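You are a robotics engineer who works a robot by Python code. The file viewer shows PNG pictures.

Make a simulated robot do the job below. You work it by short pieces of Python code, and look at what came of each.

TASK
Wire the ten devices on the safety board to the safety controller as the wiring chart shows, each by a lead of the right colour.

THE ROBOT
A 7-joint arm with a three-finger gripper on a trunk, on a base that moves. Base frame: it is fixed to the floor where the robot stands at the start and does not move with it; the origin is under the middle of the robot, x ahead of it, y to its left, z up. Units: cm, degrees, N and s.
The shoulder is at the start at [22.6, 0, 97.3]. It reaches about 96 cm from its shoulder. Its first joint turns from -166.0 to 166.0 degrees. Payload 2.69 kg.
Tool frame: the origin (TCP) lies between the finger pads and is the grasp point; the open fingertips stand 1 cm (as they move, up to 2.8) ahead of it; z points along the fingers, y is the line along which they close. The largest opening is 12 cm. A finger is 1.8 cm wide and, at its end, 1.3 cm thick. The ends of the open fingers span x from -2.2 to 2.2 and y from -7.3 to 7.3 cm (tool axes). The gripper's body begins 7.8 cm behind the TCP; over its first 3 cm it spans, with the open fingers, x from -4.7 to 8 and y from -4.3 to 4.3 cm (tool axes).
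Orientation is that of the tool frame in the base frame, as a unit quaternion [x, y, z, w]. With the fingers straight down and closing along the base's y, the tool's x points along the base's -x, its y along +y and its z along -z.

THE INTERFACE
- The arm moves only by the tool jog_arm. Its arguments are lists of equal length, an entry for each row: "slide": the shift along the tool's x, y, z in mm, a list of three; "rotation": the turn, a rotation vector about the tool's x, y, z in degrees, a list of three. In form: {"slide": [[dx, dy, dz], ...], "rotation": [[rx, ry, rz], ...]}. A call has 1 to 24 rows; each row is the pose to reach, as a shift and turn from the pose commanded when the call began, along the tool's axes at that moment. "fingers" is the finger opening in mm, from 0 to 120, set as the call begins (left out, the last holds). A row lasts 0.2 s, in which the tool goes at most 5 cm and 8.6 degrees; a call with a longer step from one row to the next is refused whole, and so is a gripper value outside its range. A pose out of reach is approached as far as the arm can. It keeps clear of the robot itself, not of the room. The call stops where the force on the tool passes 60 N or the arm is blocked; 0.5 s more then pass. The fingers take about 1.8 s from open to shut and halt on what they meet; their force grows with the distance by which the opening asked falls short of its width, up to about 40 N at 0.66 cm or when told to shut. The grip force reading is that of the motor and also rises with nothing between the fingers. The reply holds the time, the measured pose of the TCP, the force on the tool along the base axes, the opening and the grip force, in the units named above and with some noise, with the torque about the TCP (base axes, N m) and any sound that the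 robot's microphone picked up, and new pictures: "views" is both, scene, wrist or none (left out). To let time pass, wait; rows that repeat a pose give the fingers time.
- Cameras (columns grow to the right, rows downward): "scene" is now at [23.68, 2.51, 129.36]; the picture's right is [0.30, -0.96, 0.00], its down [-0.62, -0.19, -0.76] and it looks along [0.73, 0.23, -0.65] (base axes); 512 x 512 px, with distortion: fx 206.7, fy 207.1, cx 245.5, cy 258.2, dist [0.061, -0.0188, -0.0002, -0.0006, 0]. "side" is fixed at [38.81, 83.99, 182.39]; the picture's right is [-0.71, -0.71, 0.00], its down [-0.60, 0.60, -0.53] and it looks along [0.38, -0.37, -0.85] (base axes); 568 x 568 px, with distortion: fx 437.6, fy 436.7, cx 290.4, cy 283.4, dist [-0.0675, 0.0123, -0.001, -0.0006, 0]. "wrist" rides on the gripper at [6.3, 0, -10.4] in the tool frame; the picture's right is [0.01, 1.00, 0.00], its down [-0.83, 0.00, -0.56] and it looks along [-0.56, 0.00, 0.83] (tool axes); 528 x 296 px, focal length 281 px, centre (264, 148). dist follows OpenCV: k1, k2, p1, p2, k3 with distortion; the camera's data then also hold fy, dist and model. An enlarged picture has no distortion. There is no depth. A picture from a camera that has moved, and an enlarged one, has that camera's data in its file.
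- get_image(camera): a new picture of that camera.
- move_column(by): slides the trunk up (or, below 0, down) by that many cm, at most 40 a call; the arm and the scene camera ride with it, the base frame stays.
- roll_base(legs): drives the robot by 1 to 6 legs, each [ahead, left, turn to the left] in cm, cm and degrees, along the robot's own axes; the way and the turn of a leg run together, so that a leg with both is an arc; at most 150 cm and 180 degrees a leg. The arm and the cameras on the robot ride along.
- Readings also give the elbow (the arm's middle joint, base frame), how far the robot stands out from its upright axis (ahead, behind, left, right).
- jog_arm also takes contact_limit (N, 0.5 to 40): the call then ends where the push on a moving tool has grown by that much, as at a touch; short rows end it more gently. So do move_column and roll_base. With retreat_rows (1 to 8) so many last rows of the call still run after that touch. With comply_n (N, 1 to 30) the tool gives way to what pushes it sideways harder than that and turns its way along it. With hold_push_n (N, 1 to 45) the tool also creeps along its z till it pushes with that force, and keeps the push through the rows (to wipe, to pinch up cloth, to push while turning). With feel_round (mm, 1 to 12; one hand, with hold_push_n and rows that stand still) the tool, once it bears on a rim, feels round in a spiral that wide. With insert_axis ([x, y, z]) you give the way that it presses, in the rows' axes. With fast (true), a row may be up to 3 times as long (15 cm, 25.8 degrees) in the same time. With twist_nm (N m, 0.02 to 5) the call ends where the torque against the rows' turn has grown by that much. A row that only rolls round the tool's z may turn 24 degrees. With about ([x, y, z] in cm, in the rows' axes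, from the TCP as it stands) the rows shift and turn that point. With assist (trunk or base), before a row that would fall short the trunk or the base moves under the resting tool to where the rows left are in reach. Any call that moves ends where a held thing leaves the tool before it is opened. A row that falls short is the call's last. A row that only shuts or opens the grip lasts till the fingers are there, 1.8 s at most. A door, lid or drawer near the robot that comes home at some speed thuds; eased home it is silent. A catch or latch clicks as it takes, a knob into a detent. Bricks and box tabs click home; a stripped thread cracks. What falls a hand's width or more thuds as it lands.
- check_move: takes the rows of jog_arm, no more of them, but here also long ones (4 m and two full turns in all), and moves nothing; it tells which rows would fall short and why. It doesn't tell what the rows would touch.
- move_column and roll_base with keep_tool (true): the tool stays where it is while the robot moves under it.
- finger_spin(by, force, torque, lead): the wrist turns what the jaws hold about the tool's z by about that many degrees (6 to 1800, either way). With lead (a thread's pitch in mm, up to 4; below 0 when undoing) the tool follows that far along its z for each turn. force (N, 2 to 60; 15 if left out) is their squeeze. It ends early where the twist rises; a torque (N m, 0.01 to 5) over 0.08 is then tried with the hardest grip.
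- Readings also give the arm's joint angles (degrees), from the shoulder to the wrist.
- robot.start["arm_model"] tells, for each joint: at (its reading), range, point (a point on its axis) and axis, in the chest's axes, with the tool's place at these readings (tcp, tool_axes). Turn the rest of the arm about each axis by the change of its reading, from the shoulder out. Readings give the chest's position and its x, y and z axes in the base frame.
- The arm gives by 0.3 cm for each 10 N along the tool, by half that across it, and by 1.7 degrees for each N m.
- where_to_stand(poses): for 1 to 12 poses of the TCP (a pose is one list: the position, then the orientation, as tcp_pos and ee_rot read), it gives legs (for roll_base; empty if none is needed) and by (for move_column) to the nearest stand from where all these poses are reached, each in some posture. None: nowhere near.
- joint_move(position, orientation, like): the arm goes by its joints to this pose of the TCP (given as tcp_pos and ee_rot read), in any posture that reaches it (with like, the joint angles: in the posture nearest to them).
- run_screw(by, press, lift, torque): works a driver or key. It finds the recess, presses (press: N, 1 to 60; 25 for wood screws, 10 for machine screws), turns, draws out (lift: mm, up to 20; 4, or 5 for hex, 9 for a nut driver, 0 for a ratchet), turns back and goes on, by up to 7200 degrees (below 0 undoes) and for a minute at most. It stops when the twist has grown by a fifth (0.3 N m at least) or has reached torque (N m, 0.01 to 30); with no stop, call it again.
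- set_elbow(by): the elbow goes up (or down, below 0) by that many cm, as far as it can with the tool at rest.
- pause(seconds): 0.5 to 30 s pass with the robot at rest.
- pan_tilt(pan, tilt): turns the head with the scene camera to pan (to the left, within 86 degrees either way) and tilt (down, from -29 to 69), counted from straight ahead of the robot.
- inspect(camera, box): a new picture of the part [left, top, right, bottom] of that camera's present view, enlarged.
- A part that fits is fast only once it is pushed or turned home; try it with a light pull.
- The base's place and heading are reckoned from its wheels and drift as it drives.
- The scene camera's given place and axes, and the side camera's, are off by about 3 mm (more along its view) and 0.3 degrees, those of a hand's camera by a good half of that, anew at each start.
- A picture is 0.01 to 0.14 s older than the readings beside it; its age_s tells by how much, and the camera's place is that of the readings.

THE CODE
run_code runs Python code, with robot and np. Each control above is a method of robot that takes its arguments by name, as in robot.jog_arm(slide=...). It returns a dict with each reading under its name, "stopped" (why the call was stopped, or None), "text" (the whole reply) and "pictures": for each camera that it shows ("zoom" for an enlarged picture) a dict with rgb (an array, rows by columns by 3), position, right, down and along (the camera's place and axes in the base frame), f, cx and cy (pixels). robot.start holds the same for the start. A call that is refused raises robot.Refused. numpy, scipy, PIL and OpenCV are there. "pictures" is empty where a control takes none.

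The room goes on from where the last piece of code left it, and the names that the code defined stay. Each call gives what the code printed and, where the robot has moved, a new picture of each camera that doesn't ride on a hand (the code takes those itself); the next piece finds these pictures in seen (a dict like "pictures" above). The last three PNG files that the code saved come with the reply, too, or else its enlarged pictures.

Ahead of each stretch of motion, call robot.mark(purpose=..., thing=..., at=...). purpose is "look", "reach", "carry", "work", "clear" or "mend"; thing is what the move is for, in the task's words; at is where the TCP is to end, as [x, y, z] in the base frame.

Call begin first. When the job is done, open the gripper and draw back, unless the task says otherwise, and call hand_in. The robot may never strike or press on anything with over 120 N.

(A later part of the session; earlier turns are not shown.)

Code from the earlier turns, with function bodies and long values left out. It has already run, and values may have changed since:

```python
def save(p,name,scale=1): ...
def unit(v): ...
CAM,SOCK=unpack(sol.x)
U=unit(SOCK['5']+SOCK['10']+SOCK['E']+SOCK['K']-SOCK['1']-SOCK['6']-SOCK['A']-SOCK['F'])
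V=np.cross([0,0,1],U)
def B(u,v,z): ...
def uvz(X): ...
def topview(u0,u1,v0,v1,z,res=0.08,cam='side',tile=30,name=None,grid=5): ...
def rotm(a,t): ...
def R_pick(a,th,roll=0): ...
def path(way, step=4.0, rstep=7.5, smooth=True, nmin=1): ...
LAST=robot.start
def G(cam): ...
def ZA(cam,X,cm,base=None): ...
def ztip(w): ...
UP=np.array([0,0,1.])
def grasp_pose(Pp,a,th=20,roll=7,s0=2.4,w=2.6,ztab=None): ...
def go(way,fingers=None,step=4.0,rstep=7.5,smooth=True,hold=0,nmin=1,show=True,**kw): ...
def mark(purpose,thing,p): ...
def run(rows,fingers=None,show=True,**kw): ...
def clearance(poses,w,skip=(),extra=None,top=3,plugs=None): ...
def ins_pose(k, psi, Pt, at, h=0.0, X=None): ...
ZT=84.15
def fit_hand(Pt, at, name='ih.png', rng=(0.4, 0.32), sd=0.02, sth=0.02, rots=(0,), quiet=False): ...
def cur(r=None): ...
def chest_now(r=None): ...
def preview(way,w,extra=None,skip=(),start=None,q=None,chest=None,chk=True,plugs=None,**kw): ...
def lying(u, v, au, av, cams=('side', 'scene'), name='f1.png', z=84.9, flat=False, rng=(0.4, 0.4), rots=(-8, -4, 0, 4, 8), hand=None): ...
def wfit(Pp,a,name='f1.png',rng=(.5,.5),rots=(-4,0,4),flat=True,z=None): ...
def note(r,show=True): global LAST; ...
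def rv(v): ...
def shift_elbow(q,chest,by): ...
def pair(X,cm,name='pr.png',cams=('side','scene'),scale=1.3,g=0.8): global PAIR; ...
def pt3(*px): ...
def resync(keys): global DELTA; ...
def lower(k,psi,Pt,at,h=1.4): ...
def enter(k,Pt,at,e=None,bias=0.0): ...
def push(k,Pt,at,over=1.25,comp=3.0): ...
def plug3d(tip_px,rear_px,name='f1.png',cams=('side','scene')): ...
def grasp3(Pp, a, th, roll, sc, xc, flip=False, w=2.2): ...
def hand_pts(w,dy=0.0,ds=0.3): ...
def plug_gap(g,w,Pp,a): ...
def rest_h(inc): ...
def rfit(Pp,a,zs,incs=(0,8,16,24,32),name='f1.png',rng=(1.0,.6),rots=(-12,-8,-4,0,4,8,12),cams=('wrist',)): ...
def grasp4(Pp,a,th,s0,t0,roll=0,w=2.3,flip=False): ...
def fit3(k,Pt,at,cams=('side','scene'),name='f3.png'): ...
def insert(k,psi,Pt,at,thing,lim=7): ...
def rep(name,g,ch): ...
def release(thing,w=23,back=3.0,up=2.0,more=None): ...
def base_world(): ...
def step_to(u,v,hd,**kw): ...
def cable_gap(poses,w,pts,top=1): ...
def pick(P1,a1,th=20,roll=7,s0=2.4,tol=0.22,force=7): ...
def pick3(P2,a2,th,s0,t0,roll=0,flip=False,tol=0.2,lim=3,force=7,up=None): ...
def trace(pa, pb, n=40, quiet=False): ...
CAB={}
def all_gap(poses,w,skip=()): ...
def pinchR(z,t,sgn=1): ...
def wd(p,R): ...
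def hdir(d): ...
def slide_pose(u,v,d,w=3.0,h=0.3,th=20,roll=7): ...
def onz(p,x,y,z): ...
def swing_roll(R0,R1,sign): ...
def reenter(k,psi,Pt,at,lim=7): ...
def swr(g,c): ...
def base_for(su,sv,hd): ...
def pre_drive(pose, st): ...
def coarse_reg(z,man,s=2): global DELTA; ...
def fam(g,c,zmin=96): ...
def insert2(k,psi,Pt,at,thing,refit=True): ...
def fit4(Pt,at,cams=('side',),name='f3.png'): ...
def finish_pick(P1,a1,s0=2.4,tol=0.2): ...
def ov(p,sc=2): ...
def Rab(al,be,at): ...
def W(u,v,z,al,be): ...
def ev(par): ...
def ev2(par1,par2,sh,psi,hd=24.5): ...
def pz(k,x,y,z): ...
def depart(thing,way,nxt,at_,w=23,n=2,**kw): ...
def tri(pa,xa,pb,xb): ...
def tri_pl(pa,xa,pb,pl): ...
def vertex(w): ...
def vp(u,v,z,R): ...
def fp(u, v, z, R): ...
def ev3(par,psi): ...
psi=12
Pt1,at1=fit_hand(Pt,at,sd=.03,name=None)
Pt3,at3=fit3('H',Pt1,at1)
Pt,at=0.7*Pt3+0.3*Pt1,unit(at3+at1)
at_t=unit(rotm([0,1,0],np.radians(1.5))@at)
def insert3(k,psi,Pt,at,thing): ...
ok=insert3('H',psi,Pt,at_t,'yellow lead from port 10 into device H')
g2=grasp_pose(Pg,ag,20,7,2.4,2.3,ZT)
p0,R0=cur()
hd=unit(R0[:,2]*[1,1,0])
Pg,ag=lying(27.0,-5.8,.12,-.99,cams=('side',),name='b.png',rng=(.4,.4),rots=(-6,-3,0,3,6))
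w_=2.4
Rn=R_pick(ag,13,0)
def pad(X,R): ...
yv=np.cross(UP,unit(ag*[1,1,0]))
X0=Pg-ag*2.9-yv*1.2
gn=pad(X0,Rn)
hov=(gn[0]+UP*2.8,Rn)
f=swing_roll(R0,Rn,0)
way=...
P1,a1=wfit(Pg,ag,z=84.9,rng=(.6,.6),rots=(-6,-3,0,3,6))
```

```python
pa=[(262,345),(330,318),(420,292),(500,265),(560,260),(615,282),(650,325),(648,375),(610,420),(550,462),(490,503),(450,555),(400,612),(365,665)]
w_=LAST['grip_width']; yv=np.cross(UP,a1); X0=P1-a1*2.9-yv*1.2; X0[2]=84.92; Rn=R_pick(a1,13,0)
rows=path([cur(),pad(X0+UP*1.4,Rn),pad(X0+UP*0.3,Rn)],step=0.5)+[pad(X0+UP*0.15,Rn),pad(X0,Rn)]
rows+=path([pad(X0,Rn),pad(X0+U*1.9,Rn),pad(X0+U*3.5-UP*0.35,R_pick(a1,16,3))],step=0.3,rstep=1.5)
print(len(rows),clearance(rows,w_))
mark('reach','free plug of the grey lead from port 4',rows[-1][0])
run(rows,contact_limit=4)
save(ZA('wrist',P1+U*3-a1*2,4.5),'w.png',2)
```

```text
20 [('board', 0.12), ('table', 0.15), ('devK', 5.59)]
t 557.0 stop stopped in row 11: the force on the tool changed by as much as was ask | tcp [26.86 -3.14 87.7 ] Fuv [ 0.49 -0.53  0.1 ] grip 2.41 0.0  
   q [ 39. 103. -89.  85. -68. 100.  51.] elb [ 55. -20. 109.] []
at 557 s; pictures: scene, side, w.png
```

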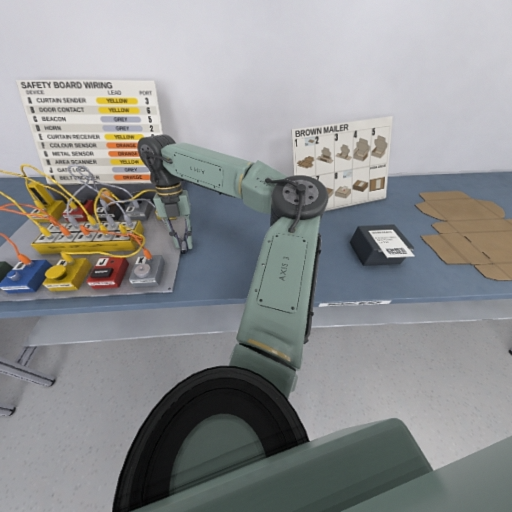

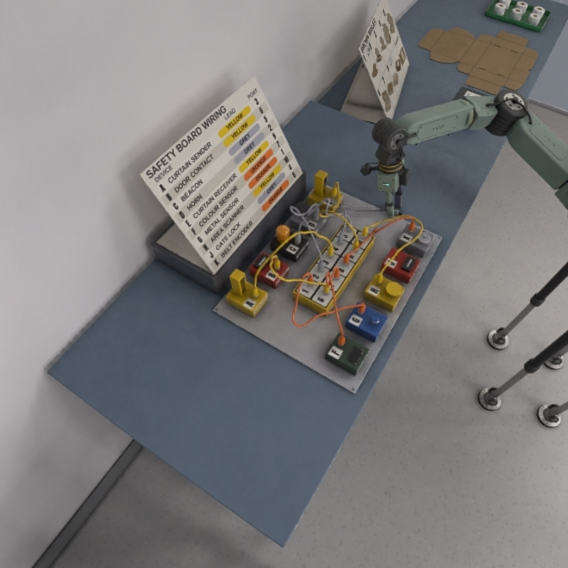

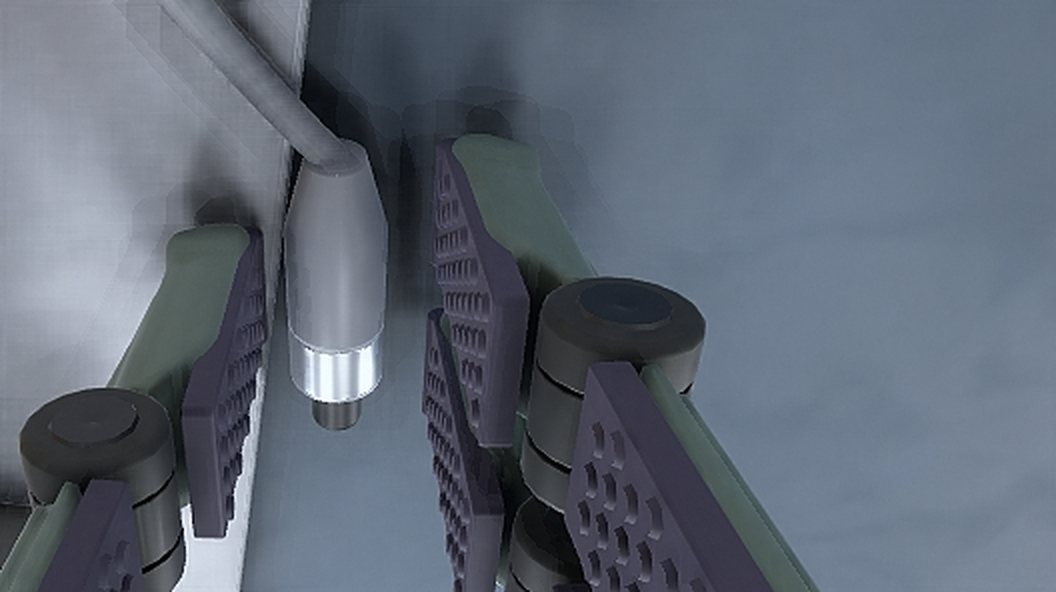

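```python
hp,hR=cur(); Xc=hp+hR@np.array([0.9,-w_/2,ztip(w_)]); print(uvz(Xc))
rows=path([cur(),pad(Xc+UP*0.2+U*0.1,Rn),pad(Xc+UP*0.2+U*1.8,Rn),pad(Xc+U*3.4-UP*0.15,R_pick(a1,16,3))],step=0.25,rstep=1.5)
run(rows+[rows[-1]],contact_limit=4)
save(ZA('wrist',P1+U*3-a1*2,4.5),'w.png',2)
```

```text
[25.51 -3.08 84.82]
t 560.4 stop  | tcp [30.14 -3.06 87.57] Fuv [ 0.42 -0.41 -0.5 ] grip 2.41 0.1  
   q [ 40. 106. -93.  83. -64. 102.  47.] elb [ 55. -21. 110.] []
at 560 s; pictures: scene, side, w.png
```

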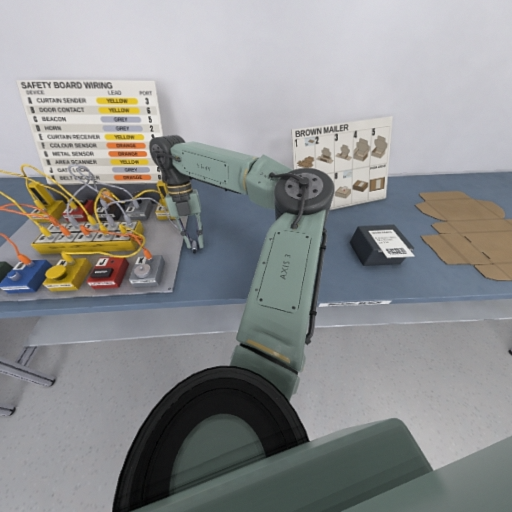

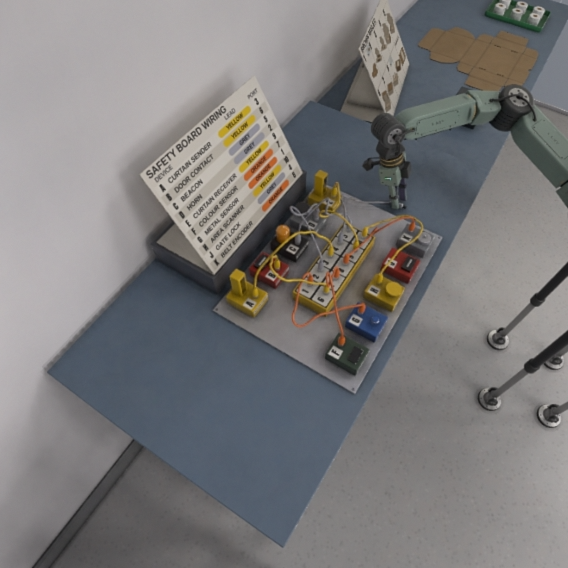

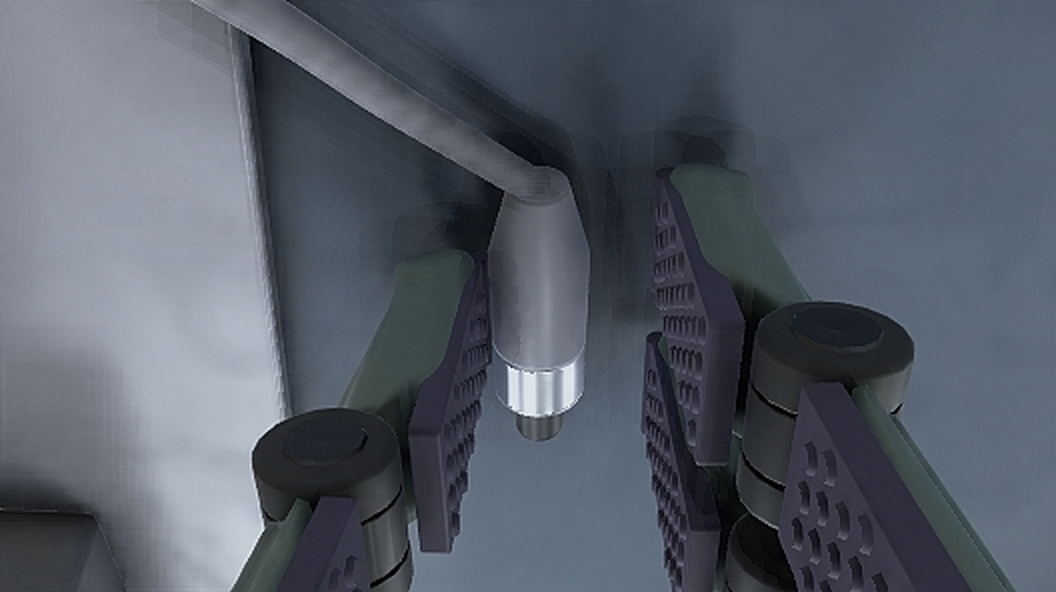

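```python
P1,a1=wfit(P1+U*2.8+V*0.15,a1,z=84.9,rng=(.5,.5),rots=(-6,-3,0,3,6))
g=grasp_pose(P1,a1,19,7,2.38,w_,ZT); yv=np.cross(UP,a1)
run(path([cur(),(g[0]+UP*0.25+yv*0.15,g[1])],step=0.2,rstep=2),show=False)
Pt,at=pick(P1+yv*0.12,a1,19,s0=2.38,tol=0.15)
pair(B(13,-6,91),14)
```

```text
plug [30.09 -5.74 84.9 ] dir [ 0.12 -0.99 -0.  ] [(90, 0.008)]
touch: True at [0.21 0.02 0.08] F [0.0, -0.2, -0.5]
plug [30.13 -5.86 85.03] dir [ 0.12 -0.99 -0.  ] [(86, 0.008)]
in hand: shoulder [-2.21 -0.11  3.29] theta 19.4 yaw -0.3 s0 2.28 t0 0.19
t 564.7 stop  | tcp [29.66 -2.66 87.34] Fuv [0.02 0.1  0.2 ] grip 1.51 30.9  
   q [ 36. 106. -96.  78. -64. 106.  48.] elb [ 53. -20. 110.] []
in hand: shoulder [-2.19  0.03  3.26] theta 19.0 yaw -0.6 s0 2.28 t0 0.12
   n 90 med 0.01
at 565 s; pictures: scene, side, f1.png, ih.png, pr.png
```

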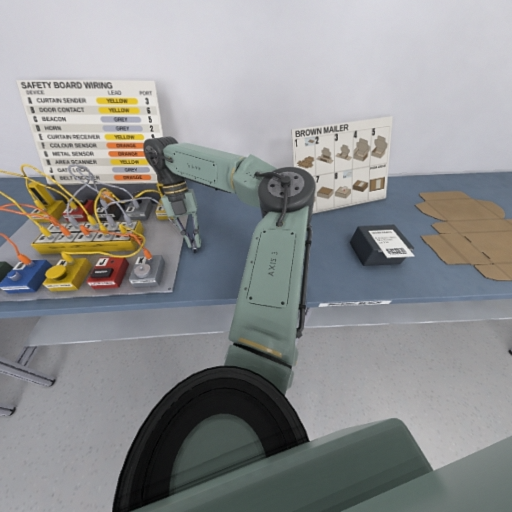

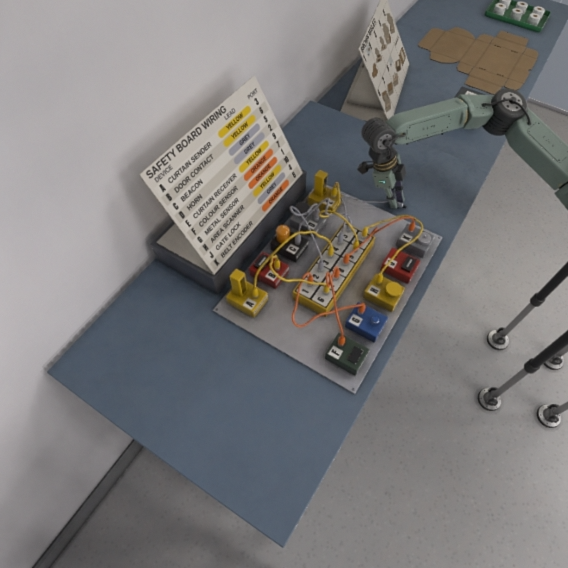

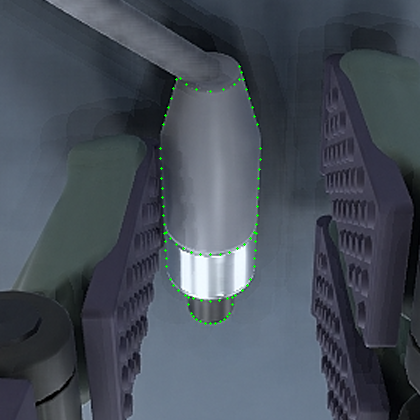

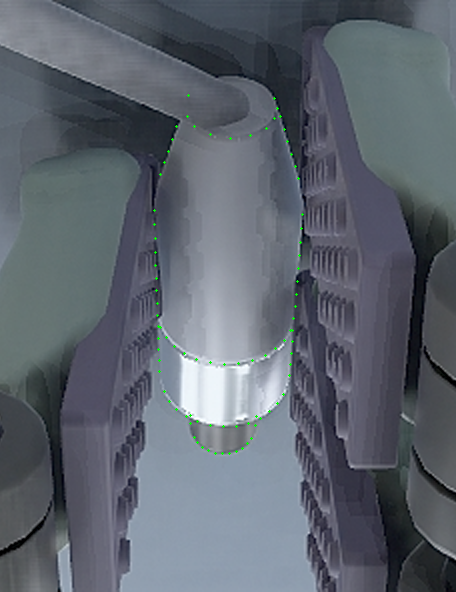

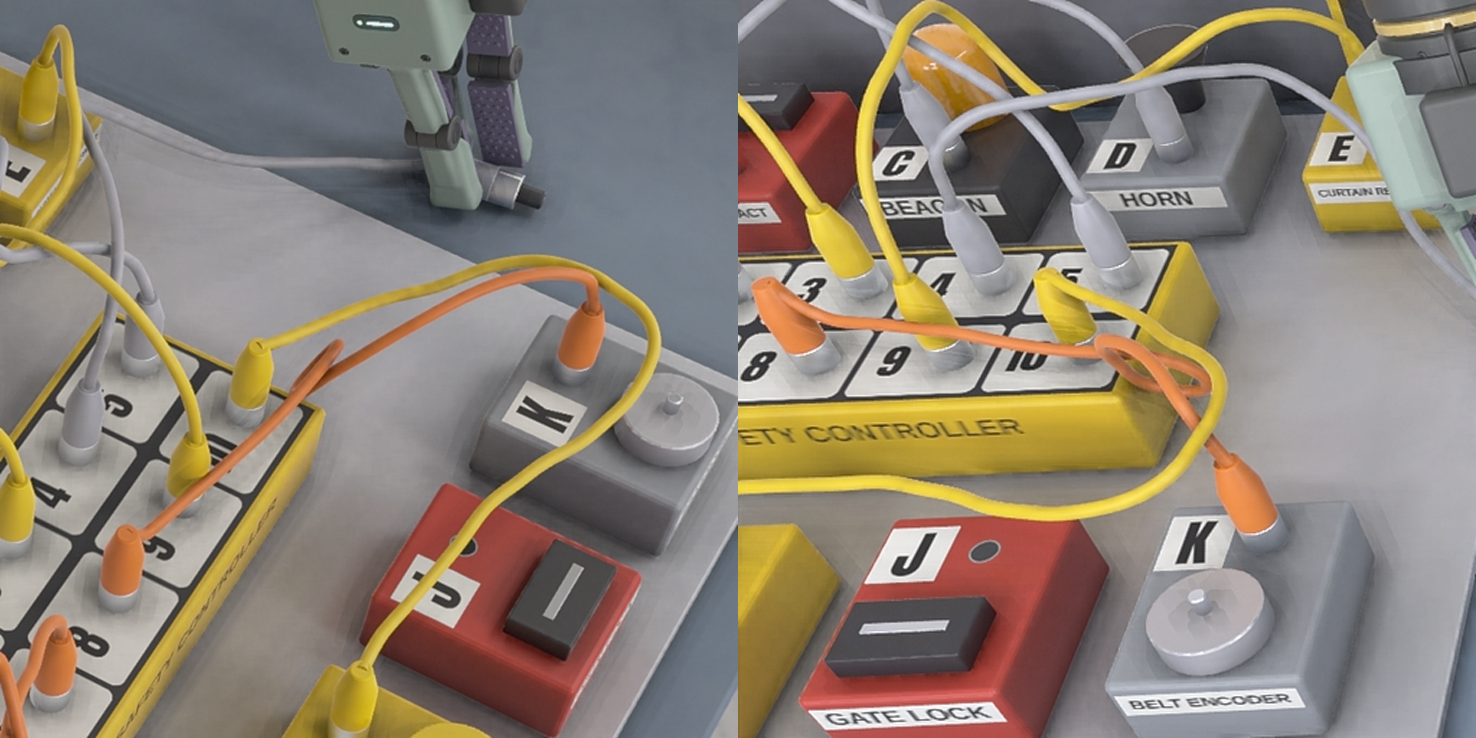

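```python
pa=[(262,345),(330,318),(420,292),(500,265),(560,260),(615,282),(650,325),(648,375),(610,420),(550,462),(490,503),(450,555),(418,592)]
pb=[(1047,274),(1095,296),(1145,318),(1175,342),(1205,360),(1218,390),(1205,430),(1175,470),(1130,500),(1065,513),(1000,505),(945,490),(890,483),(810,486),(745,486)]
p,s,o=PAIR[0]
CAB['H10']=trace(pa,pb,n=40)
print(np.array([uvz(x) for x in CAB['H10'][::2]]).round(1).tolist())
c=chest_now()
for p in (0,5,10,15,20,25,30,35):
    g=ins_pose('J',p,Pt,at); print(p,clearance([g],2.3,skip=('devJ',)),cable_gap([g],2.3,CAB['H10']),swr(g,c),fam(g,c)[:1])
```

```text
len 31.9 [(11, -3, 93), (14, -4, 92), (16, -6, 92), (18, -9, 94), (19, -12, 94), (18, -14, 94), (15, -15, 93), (12, -14, 93), (9, -13, 93), (6, -12, 92)]
[[11.1, -2.7, 92.8], [12.5, -3.5, 92.7], [13.9, -4.3, 92.5], [15.2, -5.1, 92.2], [16.4, -6.2, 92.4], [17.5, -7.3, 92.9], [18.4, -8.6, 93.5], [19.1, -10.0, 93.9], [19.5, -11.6, 94.0], [19.3, -13.2, 93.9], [18.4, -14.5, 93.6], [17.0, -15.2, 93.4], [15.4, -15.3, 93.3], [13.8, -15.0, 93.2], [12.2, -14.4, 93.3], [10.7, -13.8, 93.2], [9.3, -13.1, 92.7], [7.8, -12.6, 92.3], [6.2, -12.5, 92.1], [4.6, -12.3, 92.0]]
0 [('fJ', 0.01), ('devK', 3.22), ('board', 3.6)] (np.float64(0.0), array([ 1.8,  2.5, -0.5])) 60..60 [(60, [10, 116, 132, -132, 111, 131])]
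5 [('fJ', 0.04), ('devK', 2.88), ('board', 3.6)] (np.float64(-0.1), array([ 1.7,  2.6, -0.8])) 60..70 [(60, [13, 117, 135, -136, 107, 128])]
10 [('fJ', 0.15), ('devK', 2.59), ('fK', 3.03)] (np.float64(-0.1), array([ 1.5,  3.3, -1.4])) 60..80 [(60, [17, 117, 138, -140, 103, 126])]
15 [('fJ', 0.41), ('devK', 2.34), ('fK', 2.42)] (np.float64(-0.1), array([ 1.5,  2.4, -1.4])) 60..90 [(60, [21, 117, 141, -145, 98, 124])]
20 [('fJ', 0.69), ('fK', 1.89), ('devK', 2.12)] (np.float64(-0.1), array([ 1.5,  2. , -1.5])) 60..90 [(60, [26, 117, 143, -149, 92, 121])]
25 [('fJ', 0.9), ('fK', 1.5), ('devK', 1.95)] (np.float64(-0.1), array([ 1. ,  3.2, -2.9])) 60..90 [(60, [30, 118, 145, -153, 86, 119])]
30 [('fJ', 0.86), ('fK', 1.29), ('devK', 1.82)] (np.float64(-0.2), array([ 1. ,  2.5, -2.8])) 60..90 [(60, [35, 118, 146, -158, 79, 117])]
35 [('fJ', 0.81), ('fK', 1.24), ('pinK', 1.42)] (np.float64(-0.1), array([ 1. ,  1.9, -2.8])) 60..90 [(60, [40, 118, 147, -162, 71, 115])]
at 565 s; pictures: none, as the robot has not moved
```

```python
psi=17; ip,iR=ins_pose('J',psi,Pt,at); p0,R0=cur()
wayA=[(p0+UP*3,R0),W(27,-9.5,98.5,279,35),W(17,-15.5,101,280,58),W(9,-17.3,96,281,68),W(8.4,-17.0,91.8,282,70)]
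wayB=[W(9.2,-14,91.5,285,82),(ip+UP*3.1,iR)]
preview(wayA+wayB,1.5,skip=('table',)); _=preview(wayA+wayB+[(ip,iR)],1.5,skip=('table','devJ'),chk=False)
ex=np.array([Pt+at*s for s in np.arange(-4,1.1,.25)])
rows=path([cur()]+wayA,step=1,rstep=3)
print(all_gap(rows[3:],1.5,skip=('G3',)),clearance(rows+path([wayA[-1]]+wayB,step=.5),1.5,extra=ex,skip=('table',)))
```

```text
hand [('fJ', 2.62), ('devJ', 3.28), ('board', 3.71)] arm [('chart', 14.8), ('fK', 16.8)] 
 q end [  25.  124.  -99.  142. -140.   91.  123.] elbow [ 45. -23. 120.] lowest [ 53. -20. 112.] q1max 58.0 q4max 142.0 q6 84.0 108.0 maxstep 11.0 miss 0.00
16 every row is in reach
 hand [('fJ', 0.14), ('fK', 2.22), ('devK', 2.52)] arm [('table', 14.6), ('chart', 14.7)] 
 q end [  22.  121. -105.  142. -145.   93.  126.] elbow [ 44. -21. 118.] lowest [ 53. -20. 112.] q1max 58.0 q4max 142.0 q6 84.0 108.0 maxstep 11.0 miss 0.00
[(1.7, 'H10', [0.4, 3.2, 4.3]), (6.5, 'K8', [-2.2, -5.1, 8.6])] [('fJ', 1.36), ('board', 1.9), ('devJ', 2.1)]
at 565 s; pictures: scene, side
```

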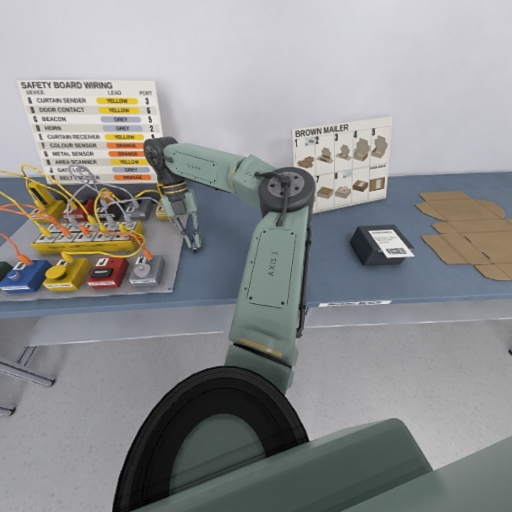

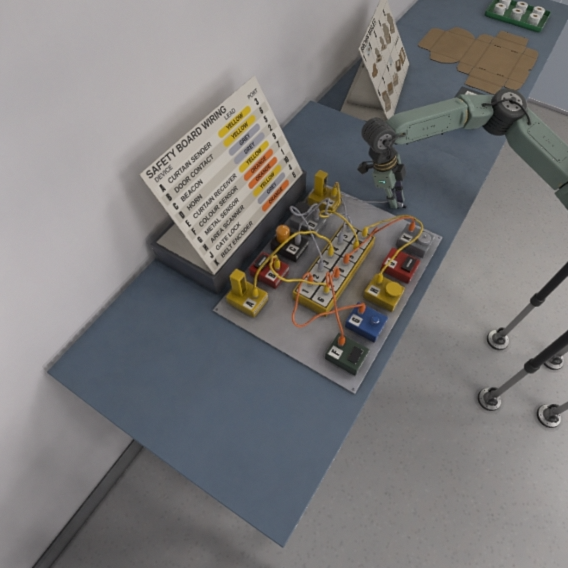

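```python
psi=20; ip,iR=ins_pose('J',psi,Pt,at)
mark('carry','grey lead from port 4 to device J',ip+UP*3.1)
go(wayA,step=3.0,rstep=6)
save(G('wrist'),'w.png',2)
save(ZA('side',B(12,-4,93),17),'s.png',2)
```

```text
t 568.6 stop  | tcp [  8.52 -18.17  95.07] Fuv [-0.63  0.36 -0.3 ] grip 1.51 31.0  
   q [  23.  114.  -82.  134. -115.   98.  111.] elb [ 44. -20. 115.] []
   err [-0.38 -0.17  0.07] 0.24
at 569 s; pictures: scene, side, w.png, s.png
```

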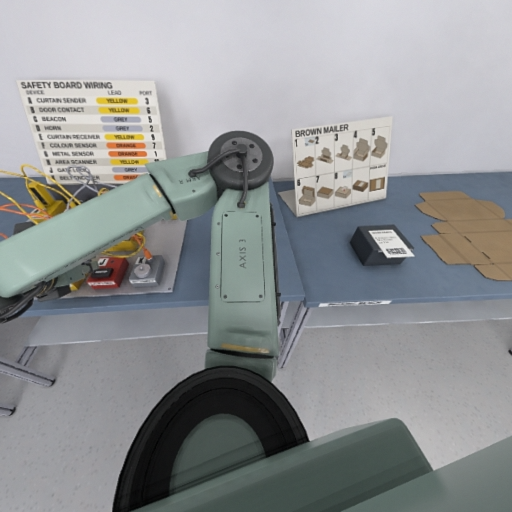

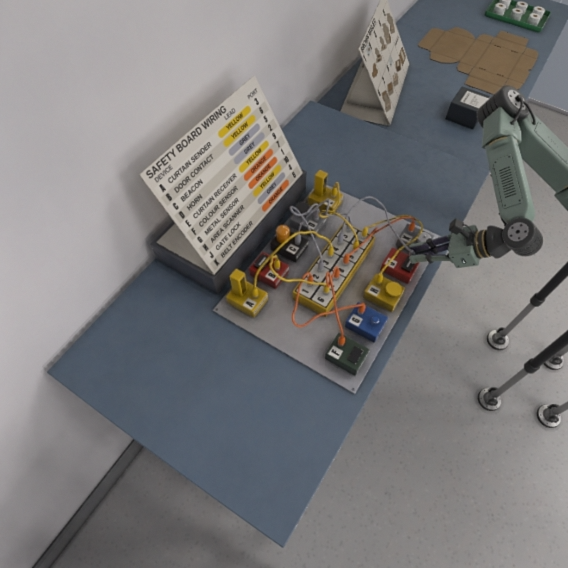

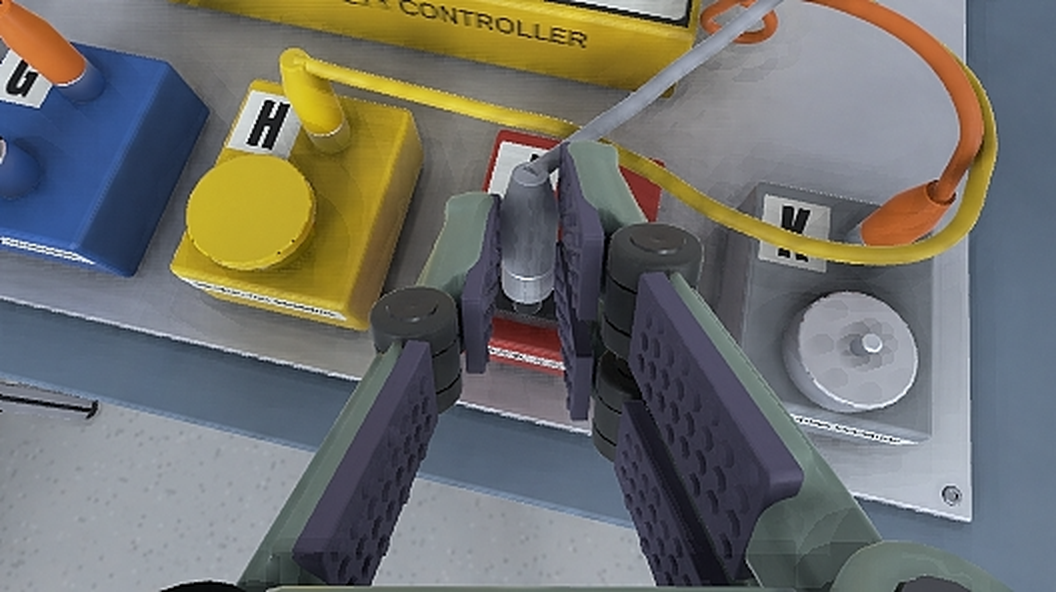

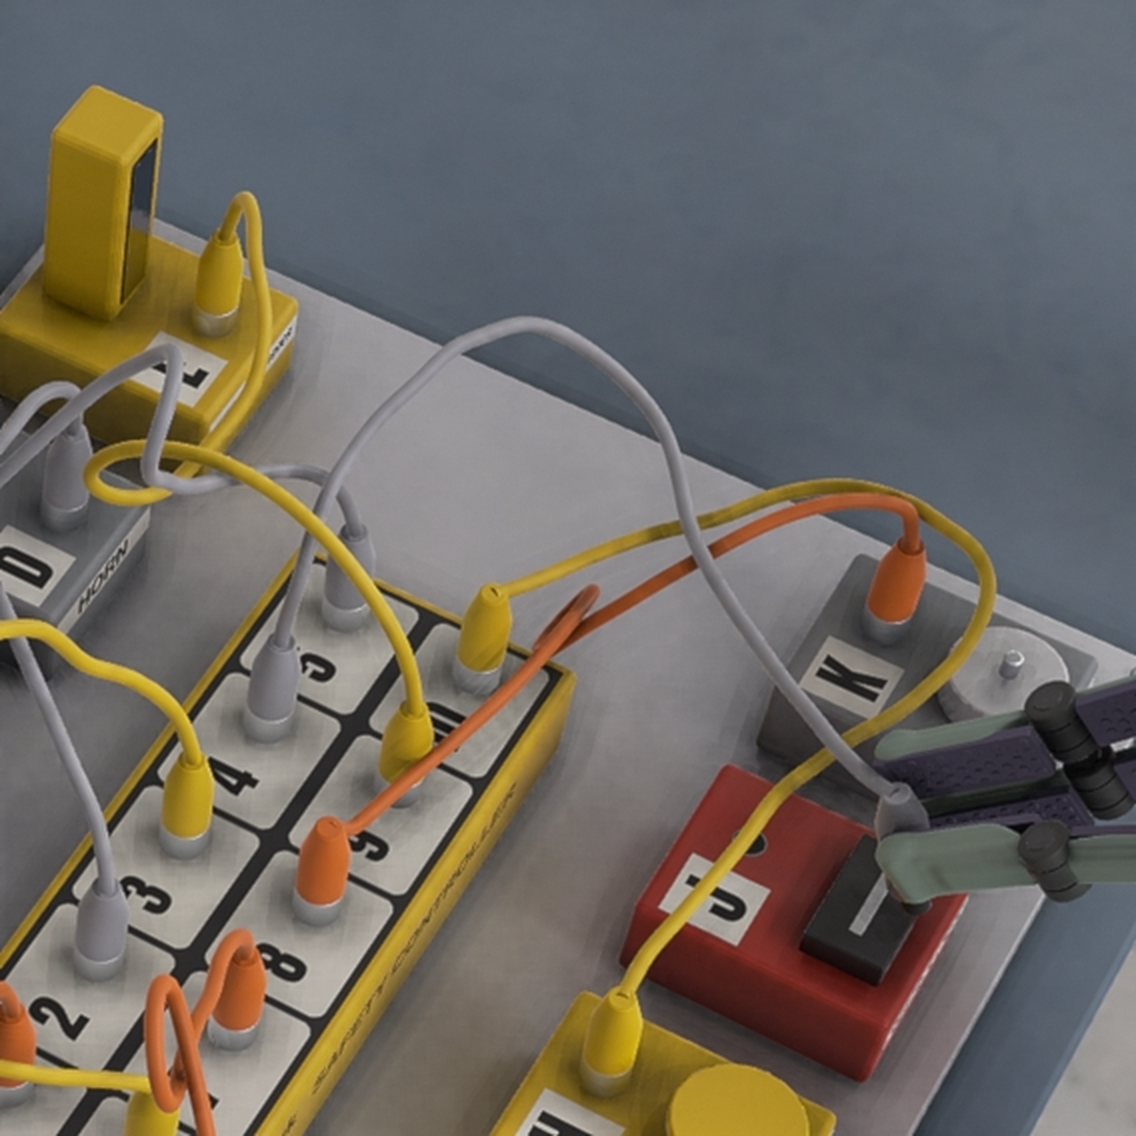

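```python
wayB=[W(9.1,-14,91.5,287,83),(ip+UP*3.1,iR)]
preview(wayB+[(ip,iR)],1.5,skip=('devJ',),chk=False)
go(wayB,step=1.0,rstep=3.5,hold=1)
Pt1,at1=fit_hand(Pt,at,sd=.03)
save(ZA('side',SOCK['J']+UP*3,6),'s.png',2)
save(ZA('wrist',SOCK['J']+UP*2,4),'w.png',2)
```

```text
hand [('fJ', 0.3), ('fK', 1.91), ('devK', 2.39)] arm [('fK', 14.3), ('table', 14.4)] 
 q end [  27.  113. -101.  143. -151.   95.  118.] elbow [ 47. -20. 114.] lowest [ 47. -20. 114.] q1max 29.0 q4max 143.0 q6 93.0 97.0 maxstep 11.0 miss 0.00
t 570.4 stop  | tcp [ 10.57 -14.09  94.56] Fuv [-0.65 -0.98  0.  ] grip 1.51 31.5  
   q [  30.  112.  -94.  143. -147.   95.  111.] elb [ 49. -20. 114.] []
   err [0.08 0.16 0.24] 0.26
in hand: shoulder [-2.17  0.04  3.25] theta 18.6 yaw -0.4 s0 2.25 t0 0.12
   n 91 med 0.009
at 570 s; pictures: scene, side, ih.png, s.png, w.png
```

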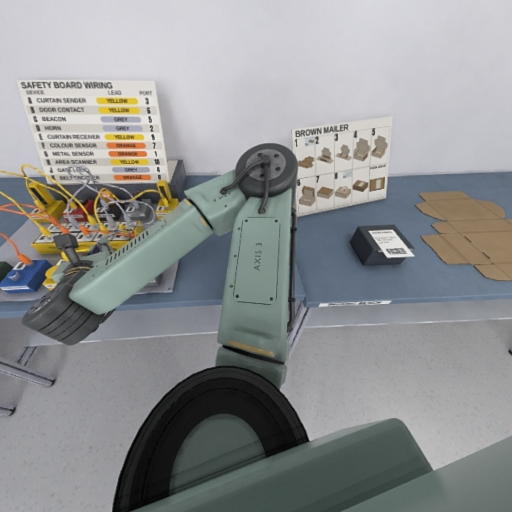

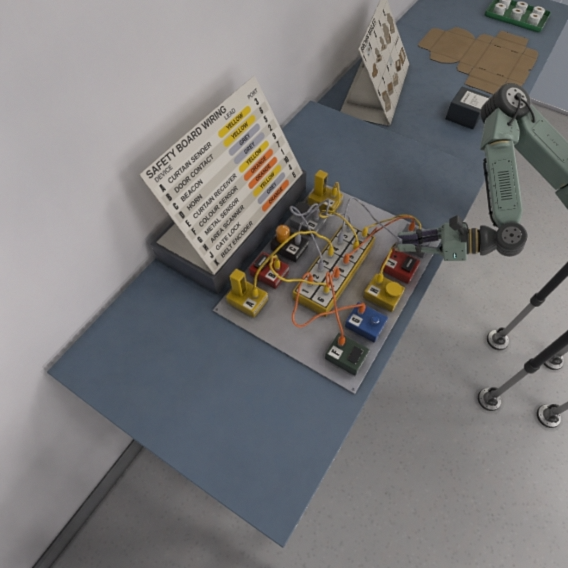

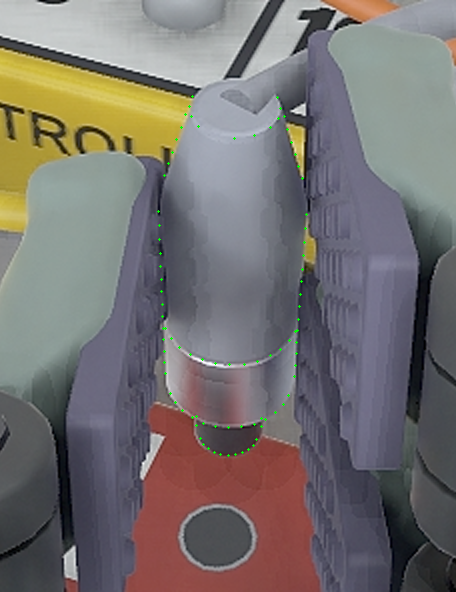

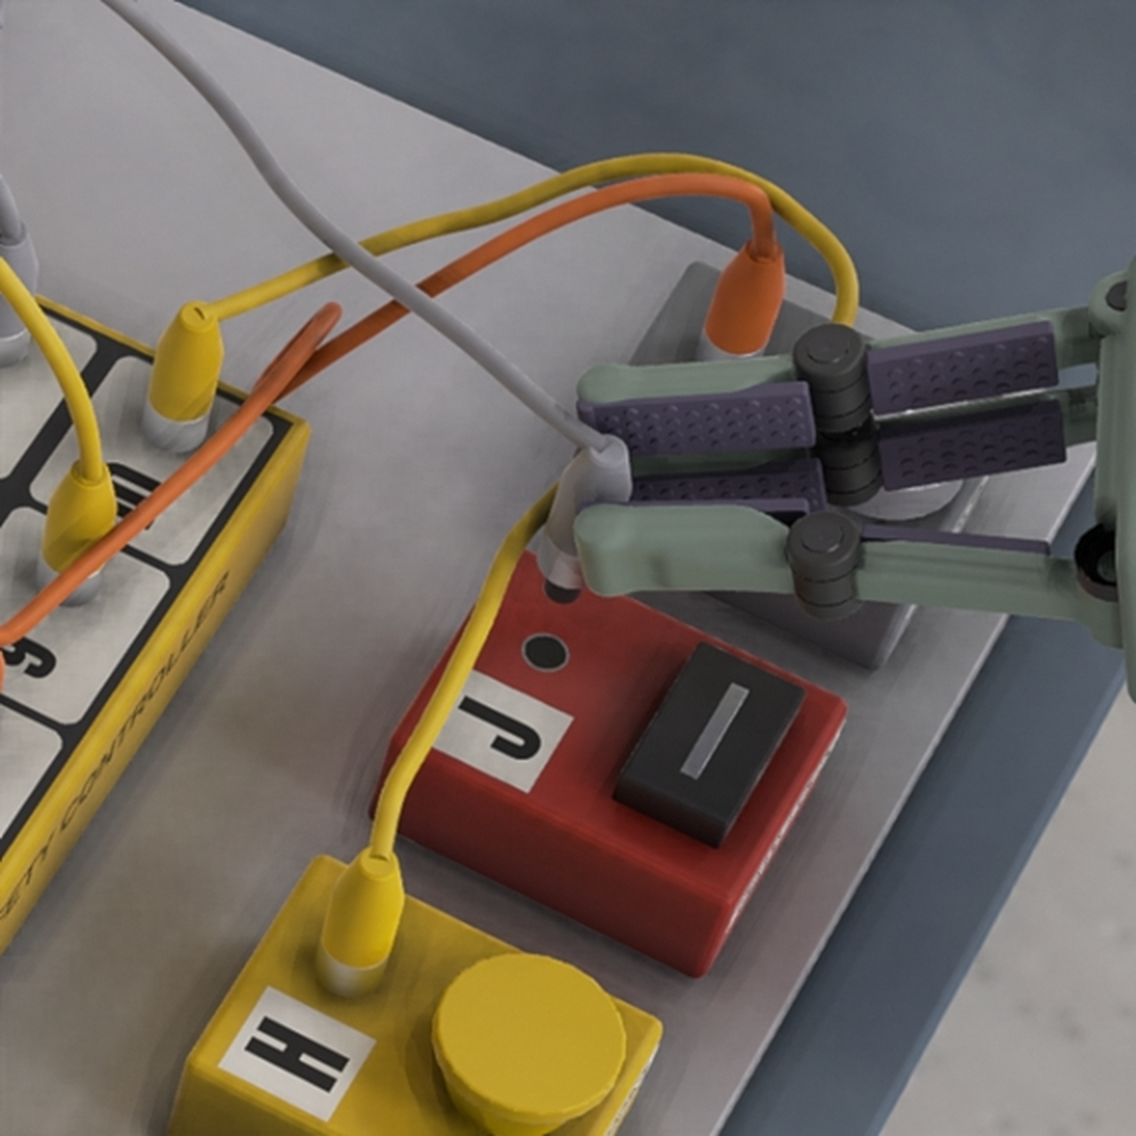

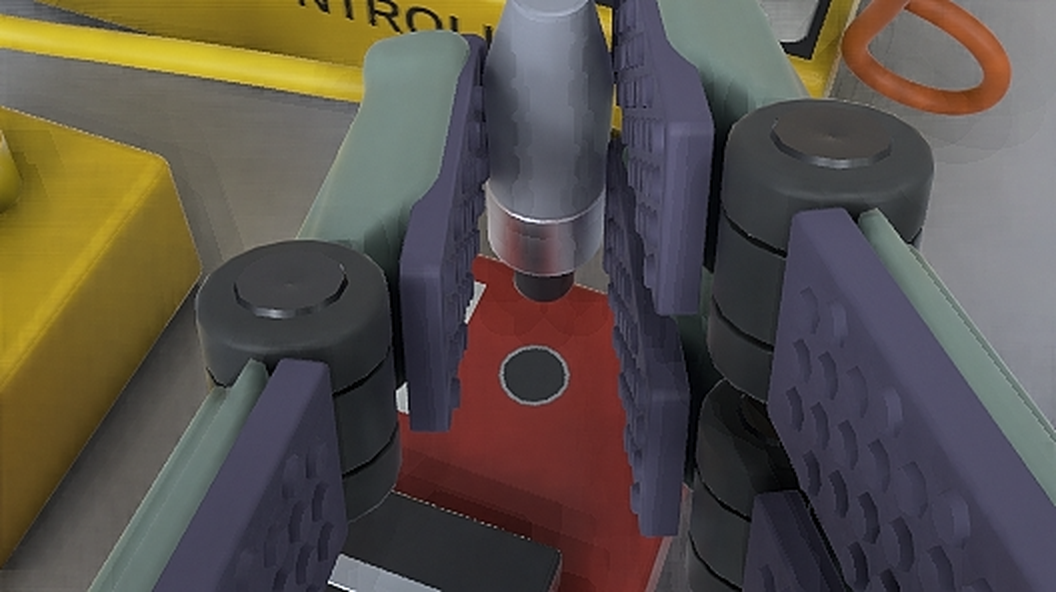

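```python
resync(['J'])
Pt3,at3=fit3('J',Pt1,at1,cams=('side',))
print(clearance([ins_pose('J',psi,Pt3,at3)],1.5,skip=('devJ',)),clearance([ins_pose('J',psi,Pt3,at3)],2.2,skip=('devJ',)))
```

```text
J [0.06 0.07] 0.53
   shift [0.06 0.07 0.  ]
   side socket J off [ 0.01 -0.  ] score 0.68
plug [  9.61 -12.02  91.44] dir [ 0.01  0.   -1.  ] [(91, 0.011), (59, 0.014)]
in hand: shoulder [-2.1   0.04  3.14] theta 19.0 yaw -0.3 s0 2.15 t0 0.21
[('fJ', 0.3), ('fK', 1.81), ('devK', 2.31)] [('fJ', 0.65), ('fK', 1.8), ('devK', 2.08)]
at 570 s; pictures: f3.png
```

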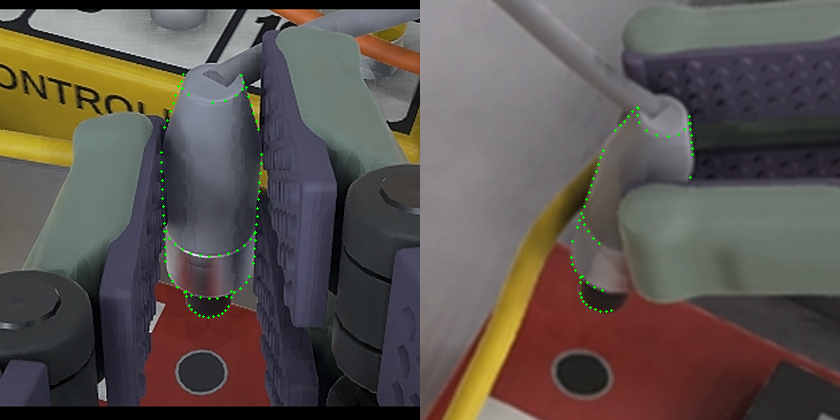

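```python
Pt,at=0.7*Pt3+0.3*Pt1,unit(at3+at1)
ok=insert3('J',psi,Pt,at,'grey lead from port 4 into device J'); print(ok)
save(ZA('wrist',SOCK['J']+UP*1.5,4),'w.png',2)
save(ZA('side',SOCK['J']+UP*2,6),'s.png',2)
```

```text
tip - socket [0.05 0.06 0.37]
t 574.4 stop stopped in row 12: the force on the tool changed by as much as was ask | tcp [ 10.48 -14.26  91.62] Fuv [ 0.07 -2.28 -0.6 ] grip 1.51 30.5  
   q [  29.  109.  -99.  144. -153.   96.  114.] elb [ 48. -19. 112.] []
   shoulder - socket [0.05 0.09 0.49]
t 577.0 stop  | tcp [ 10.41 -14.31  91.14] Fuv [-2.6  -2.66 -0.7 ] grip 1.5 31.1 HEARD snap 
   q [  28.  108. -100.  143. -154.   96.  114.] elb [ 48. -19. 111.] []
   shoulder - socket [ 0.02  0.03 -0.09] lean [-0.33 -0.12]
True
at 577 s; pictures: scene, side, w.png, s.png
```

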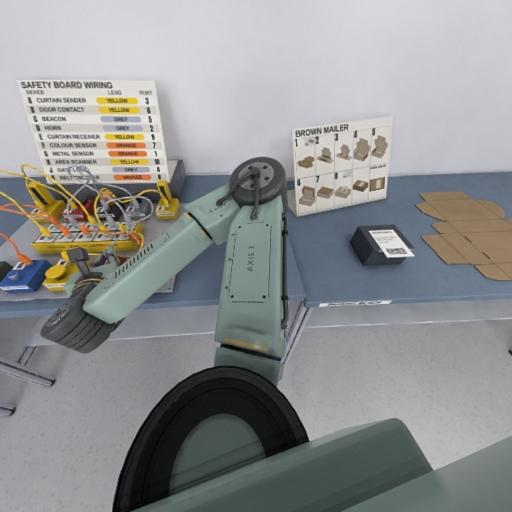

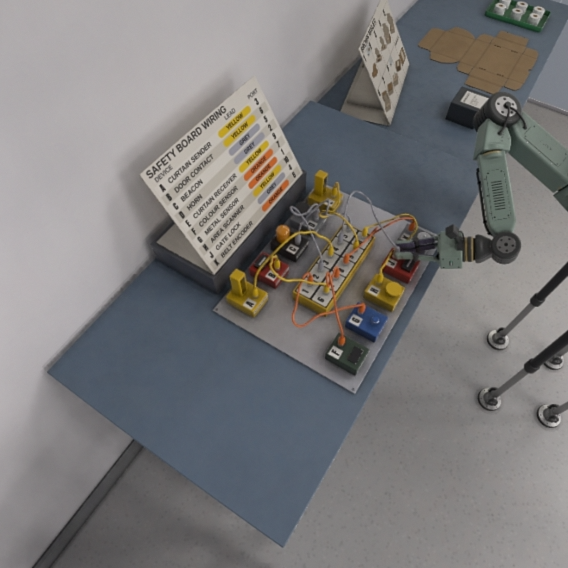

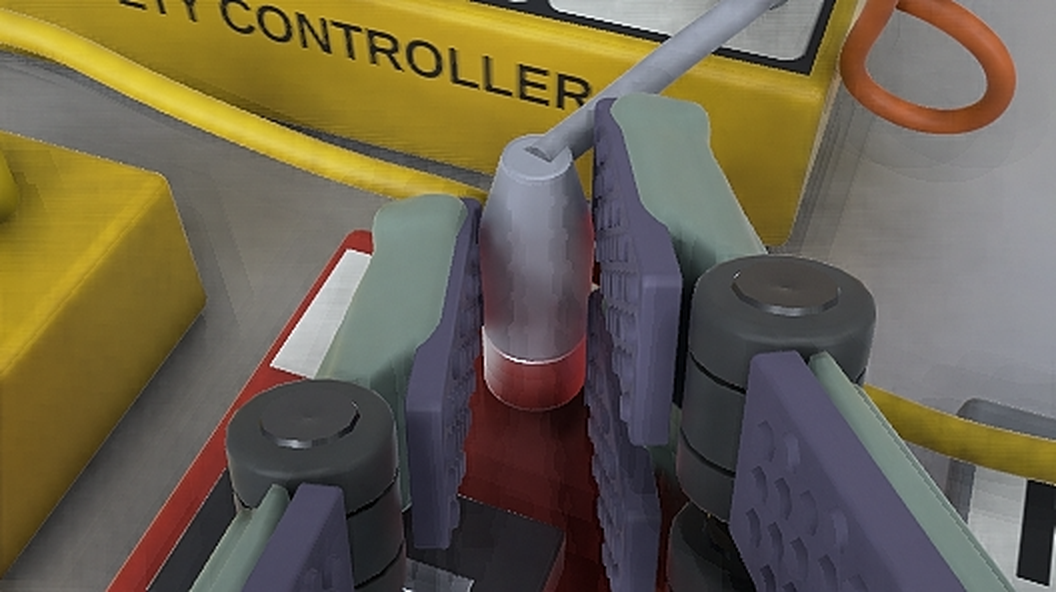

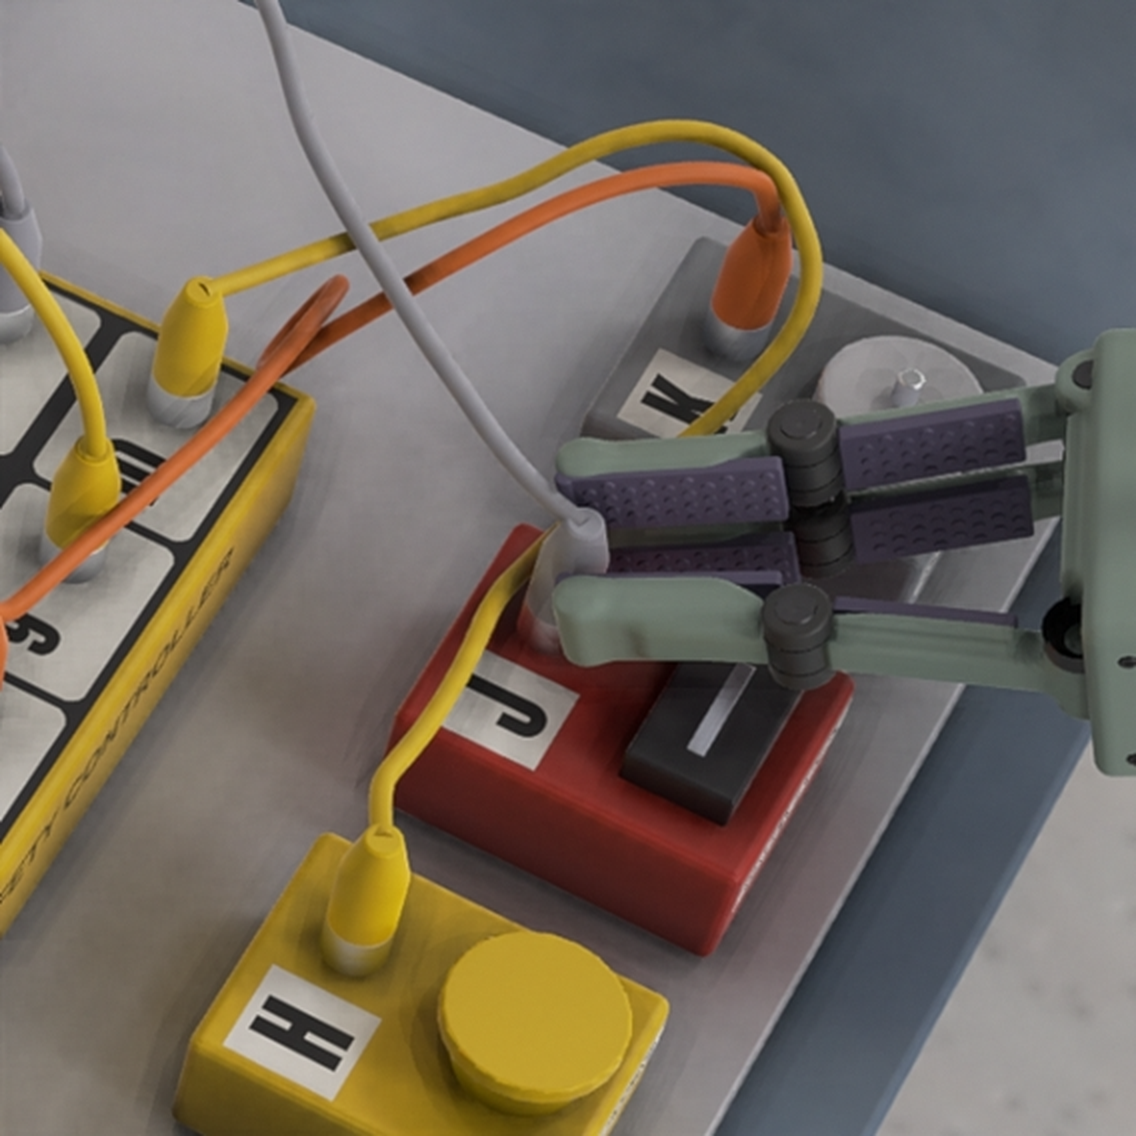

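```python
p0,R0=cur(); hd=unit(R0[:,2]*[1,1,0])
Rf=Rab(285,40,at); f=swing_roll(R0,Rf,0)
way=[(p0-hd*1.0+UP*0.7,R0),(p0-hd*2.6+UP*2.6,f(.14,.1)),(B(14,-19,101),f(.55,.5)),(B(25,-17,106),f(.9,.9)),(B(36,-13,106),Rf)]
preview(way,2.3,skip=('plugJ','devJ'))
rows=path([cur()]+way,step=.4,rstep=2); print(clearance(rows[:25],2.3),all_gap(rows[20:],2.3))
```

```text
swing 50 roll 4
 hand [('fJ', 1.06), ('fK', 2.98), ('devK', 3.26)] arm [('fK', 16.9), ('devK', 17.3)] 
 q end [ 62.  97. -46. 120. -79. 112.  57.] elbow [ 67. -28. 107.] lowest [ 67. -28. 107.] q1max 62.0 q4max 145.0 q6 95.0 112.0 maxstep 14.0 miss 0.00
11 every row is in reach
[('devJ', 0.17), ('plugJ', 0.39), ('fJ', 0.74)] [(1.6, 'H10', [-2.5, 3.3, 4.4]), (6.2, 'K8', [0.5, 8.2, 5.7])]
at 577 s; pictures: scene, side
```

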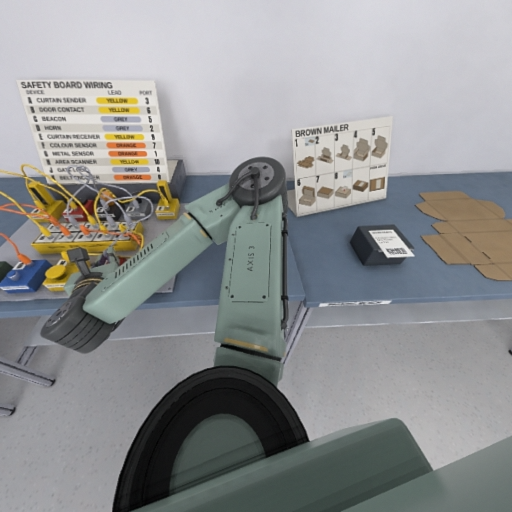

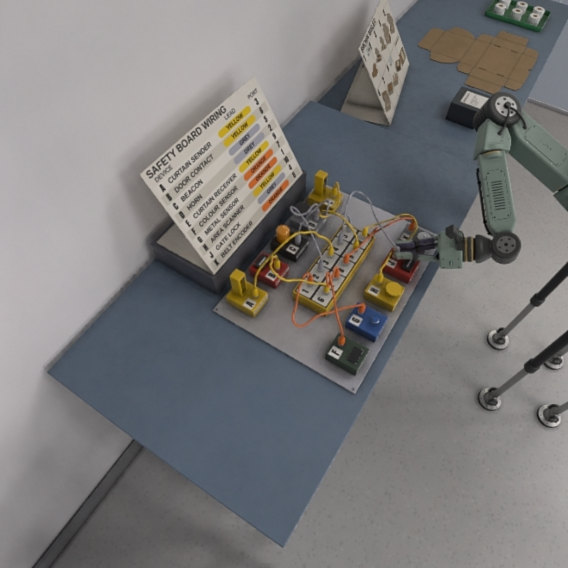

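```python
mark('clear','grey lead in device J',way[-1][0])
note(robot.jog_arm(slide=[[0,0,0]],rotation=[[0,0,0]],fingers=23.0),False)
rows=path([cur()]+way,step=3.5,rstep=6)
run(rows[:3],show=False)
run(rows[3:],fingers=80)
z=ZA('side',B(0,0,92),27); save(z,'s.png',2)
z=ZA('scene',B(0,0,92),27); save(z,'h.png',2)
```

```text
t 580.9 stop  | tcp [ 35.65 -13.19 106.26] Fuv [0.73 0.03 0.6 ] grip 7.99 0.0  
   q [ 69. 106. -51. 120. -73. 102.  55.] elb [ 68. -32. 112.] []
at 581 s; pictures: scene, side, s.png, h.png
```

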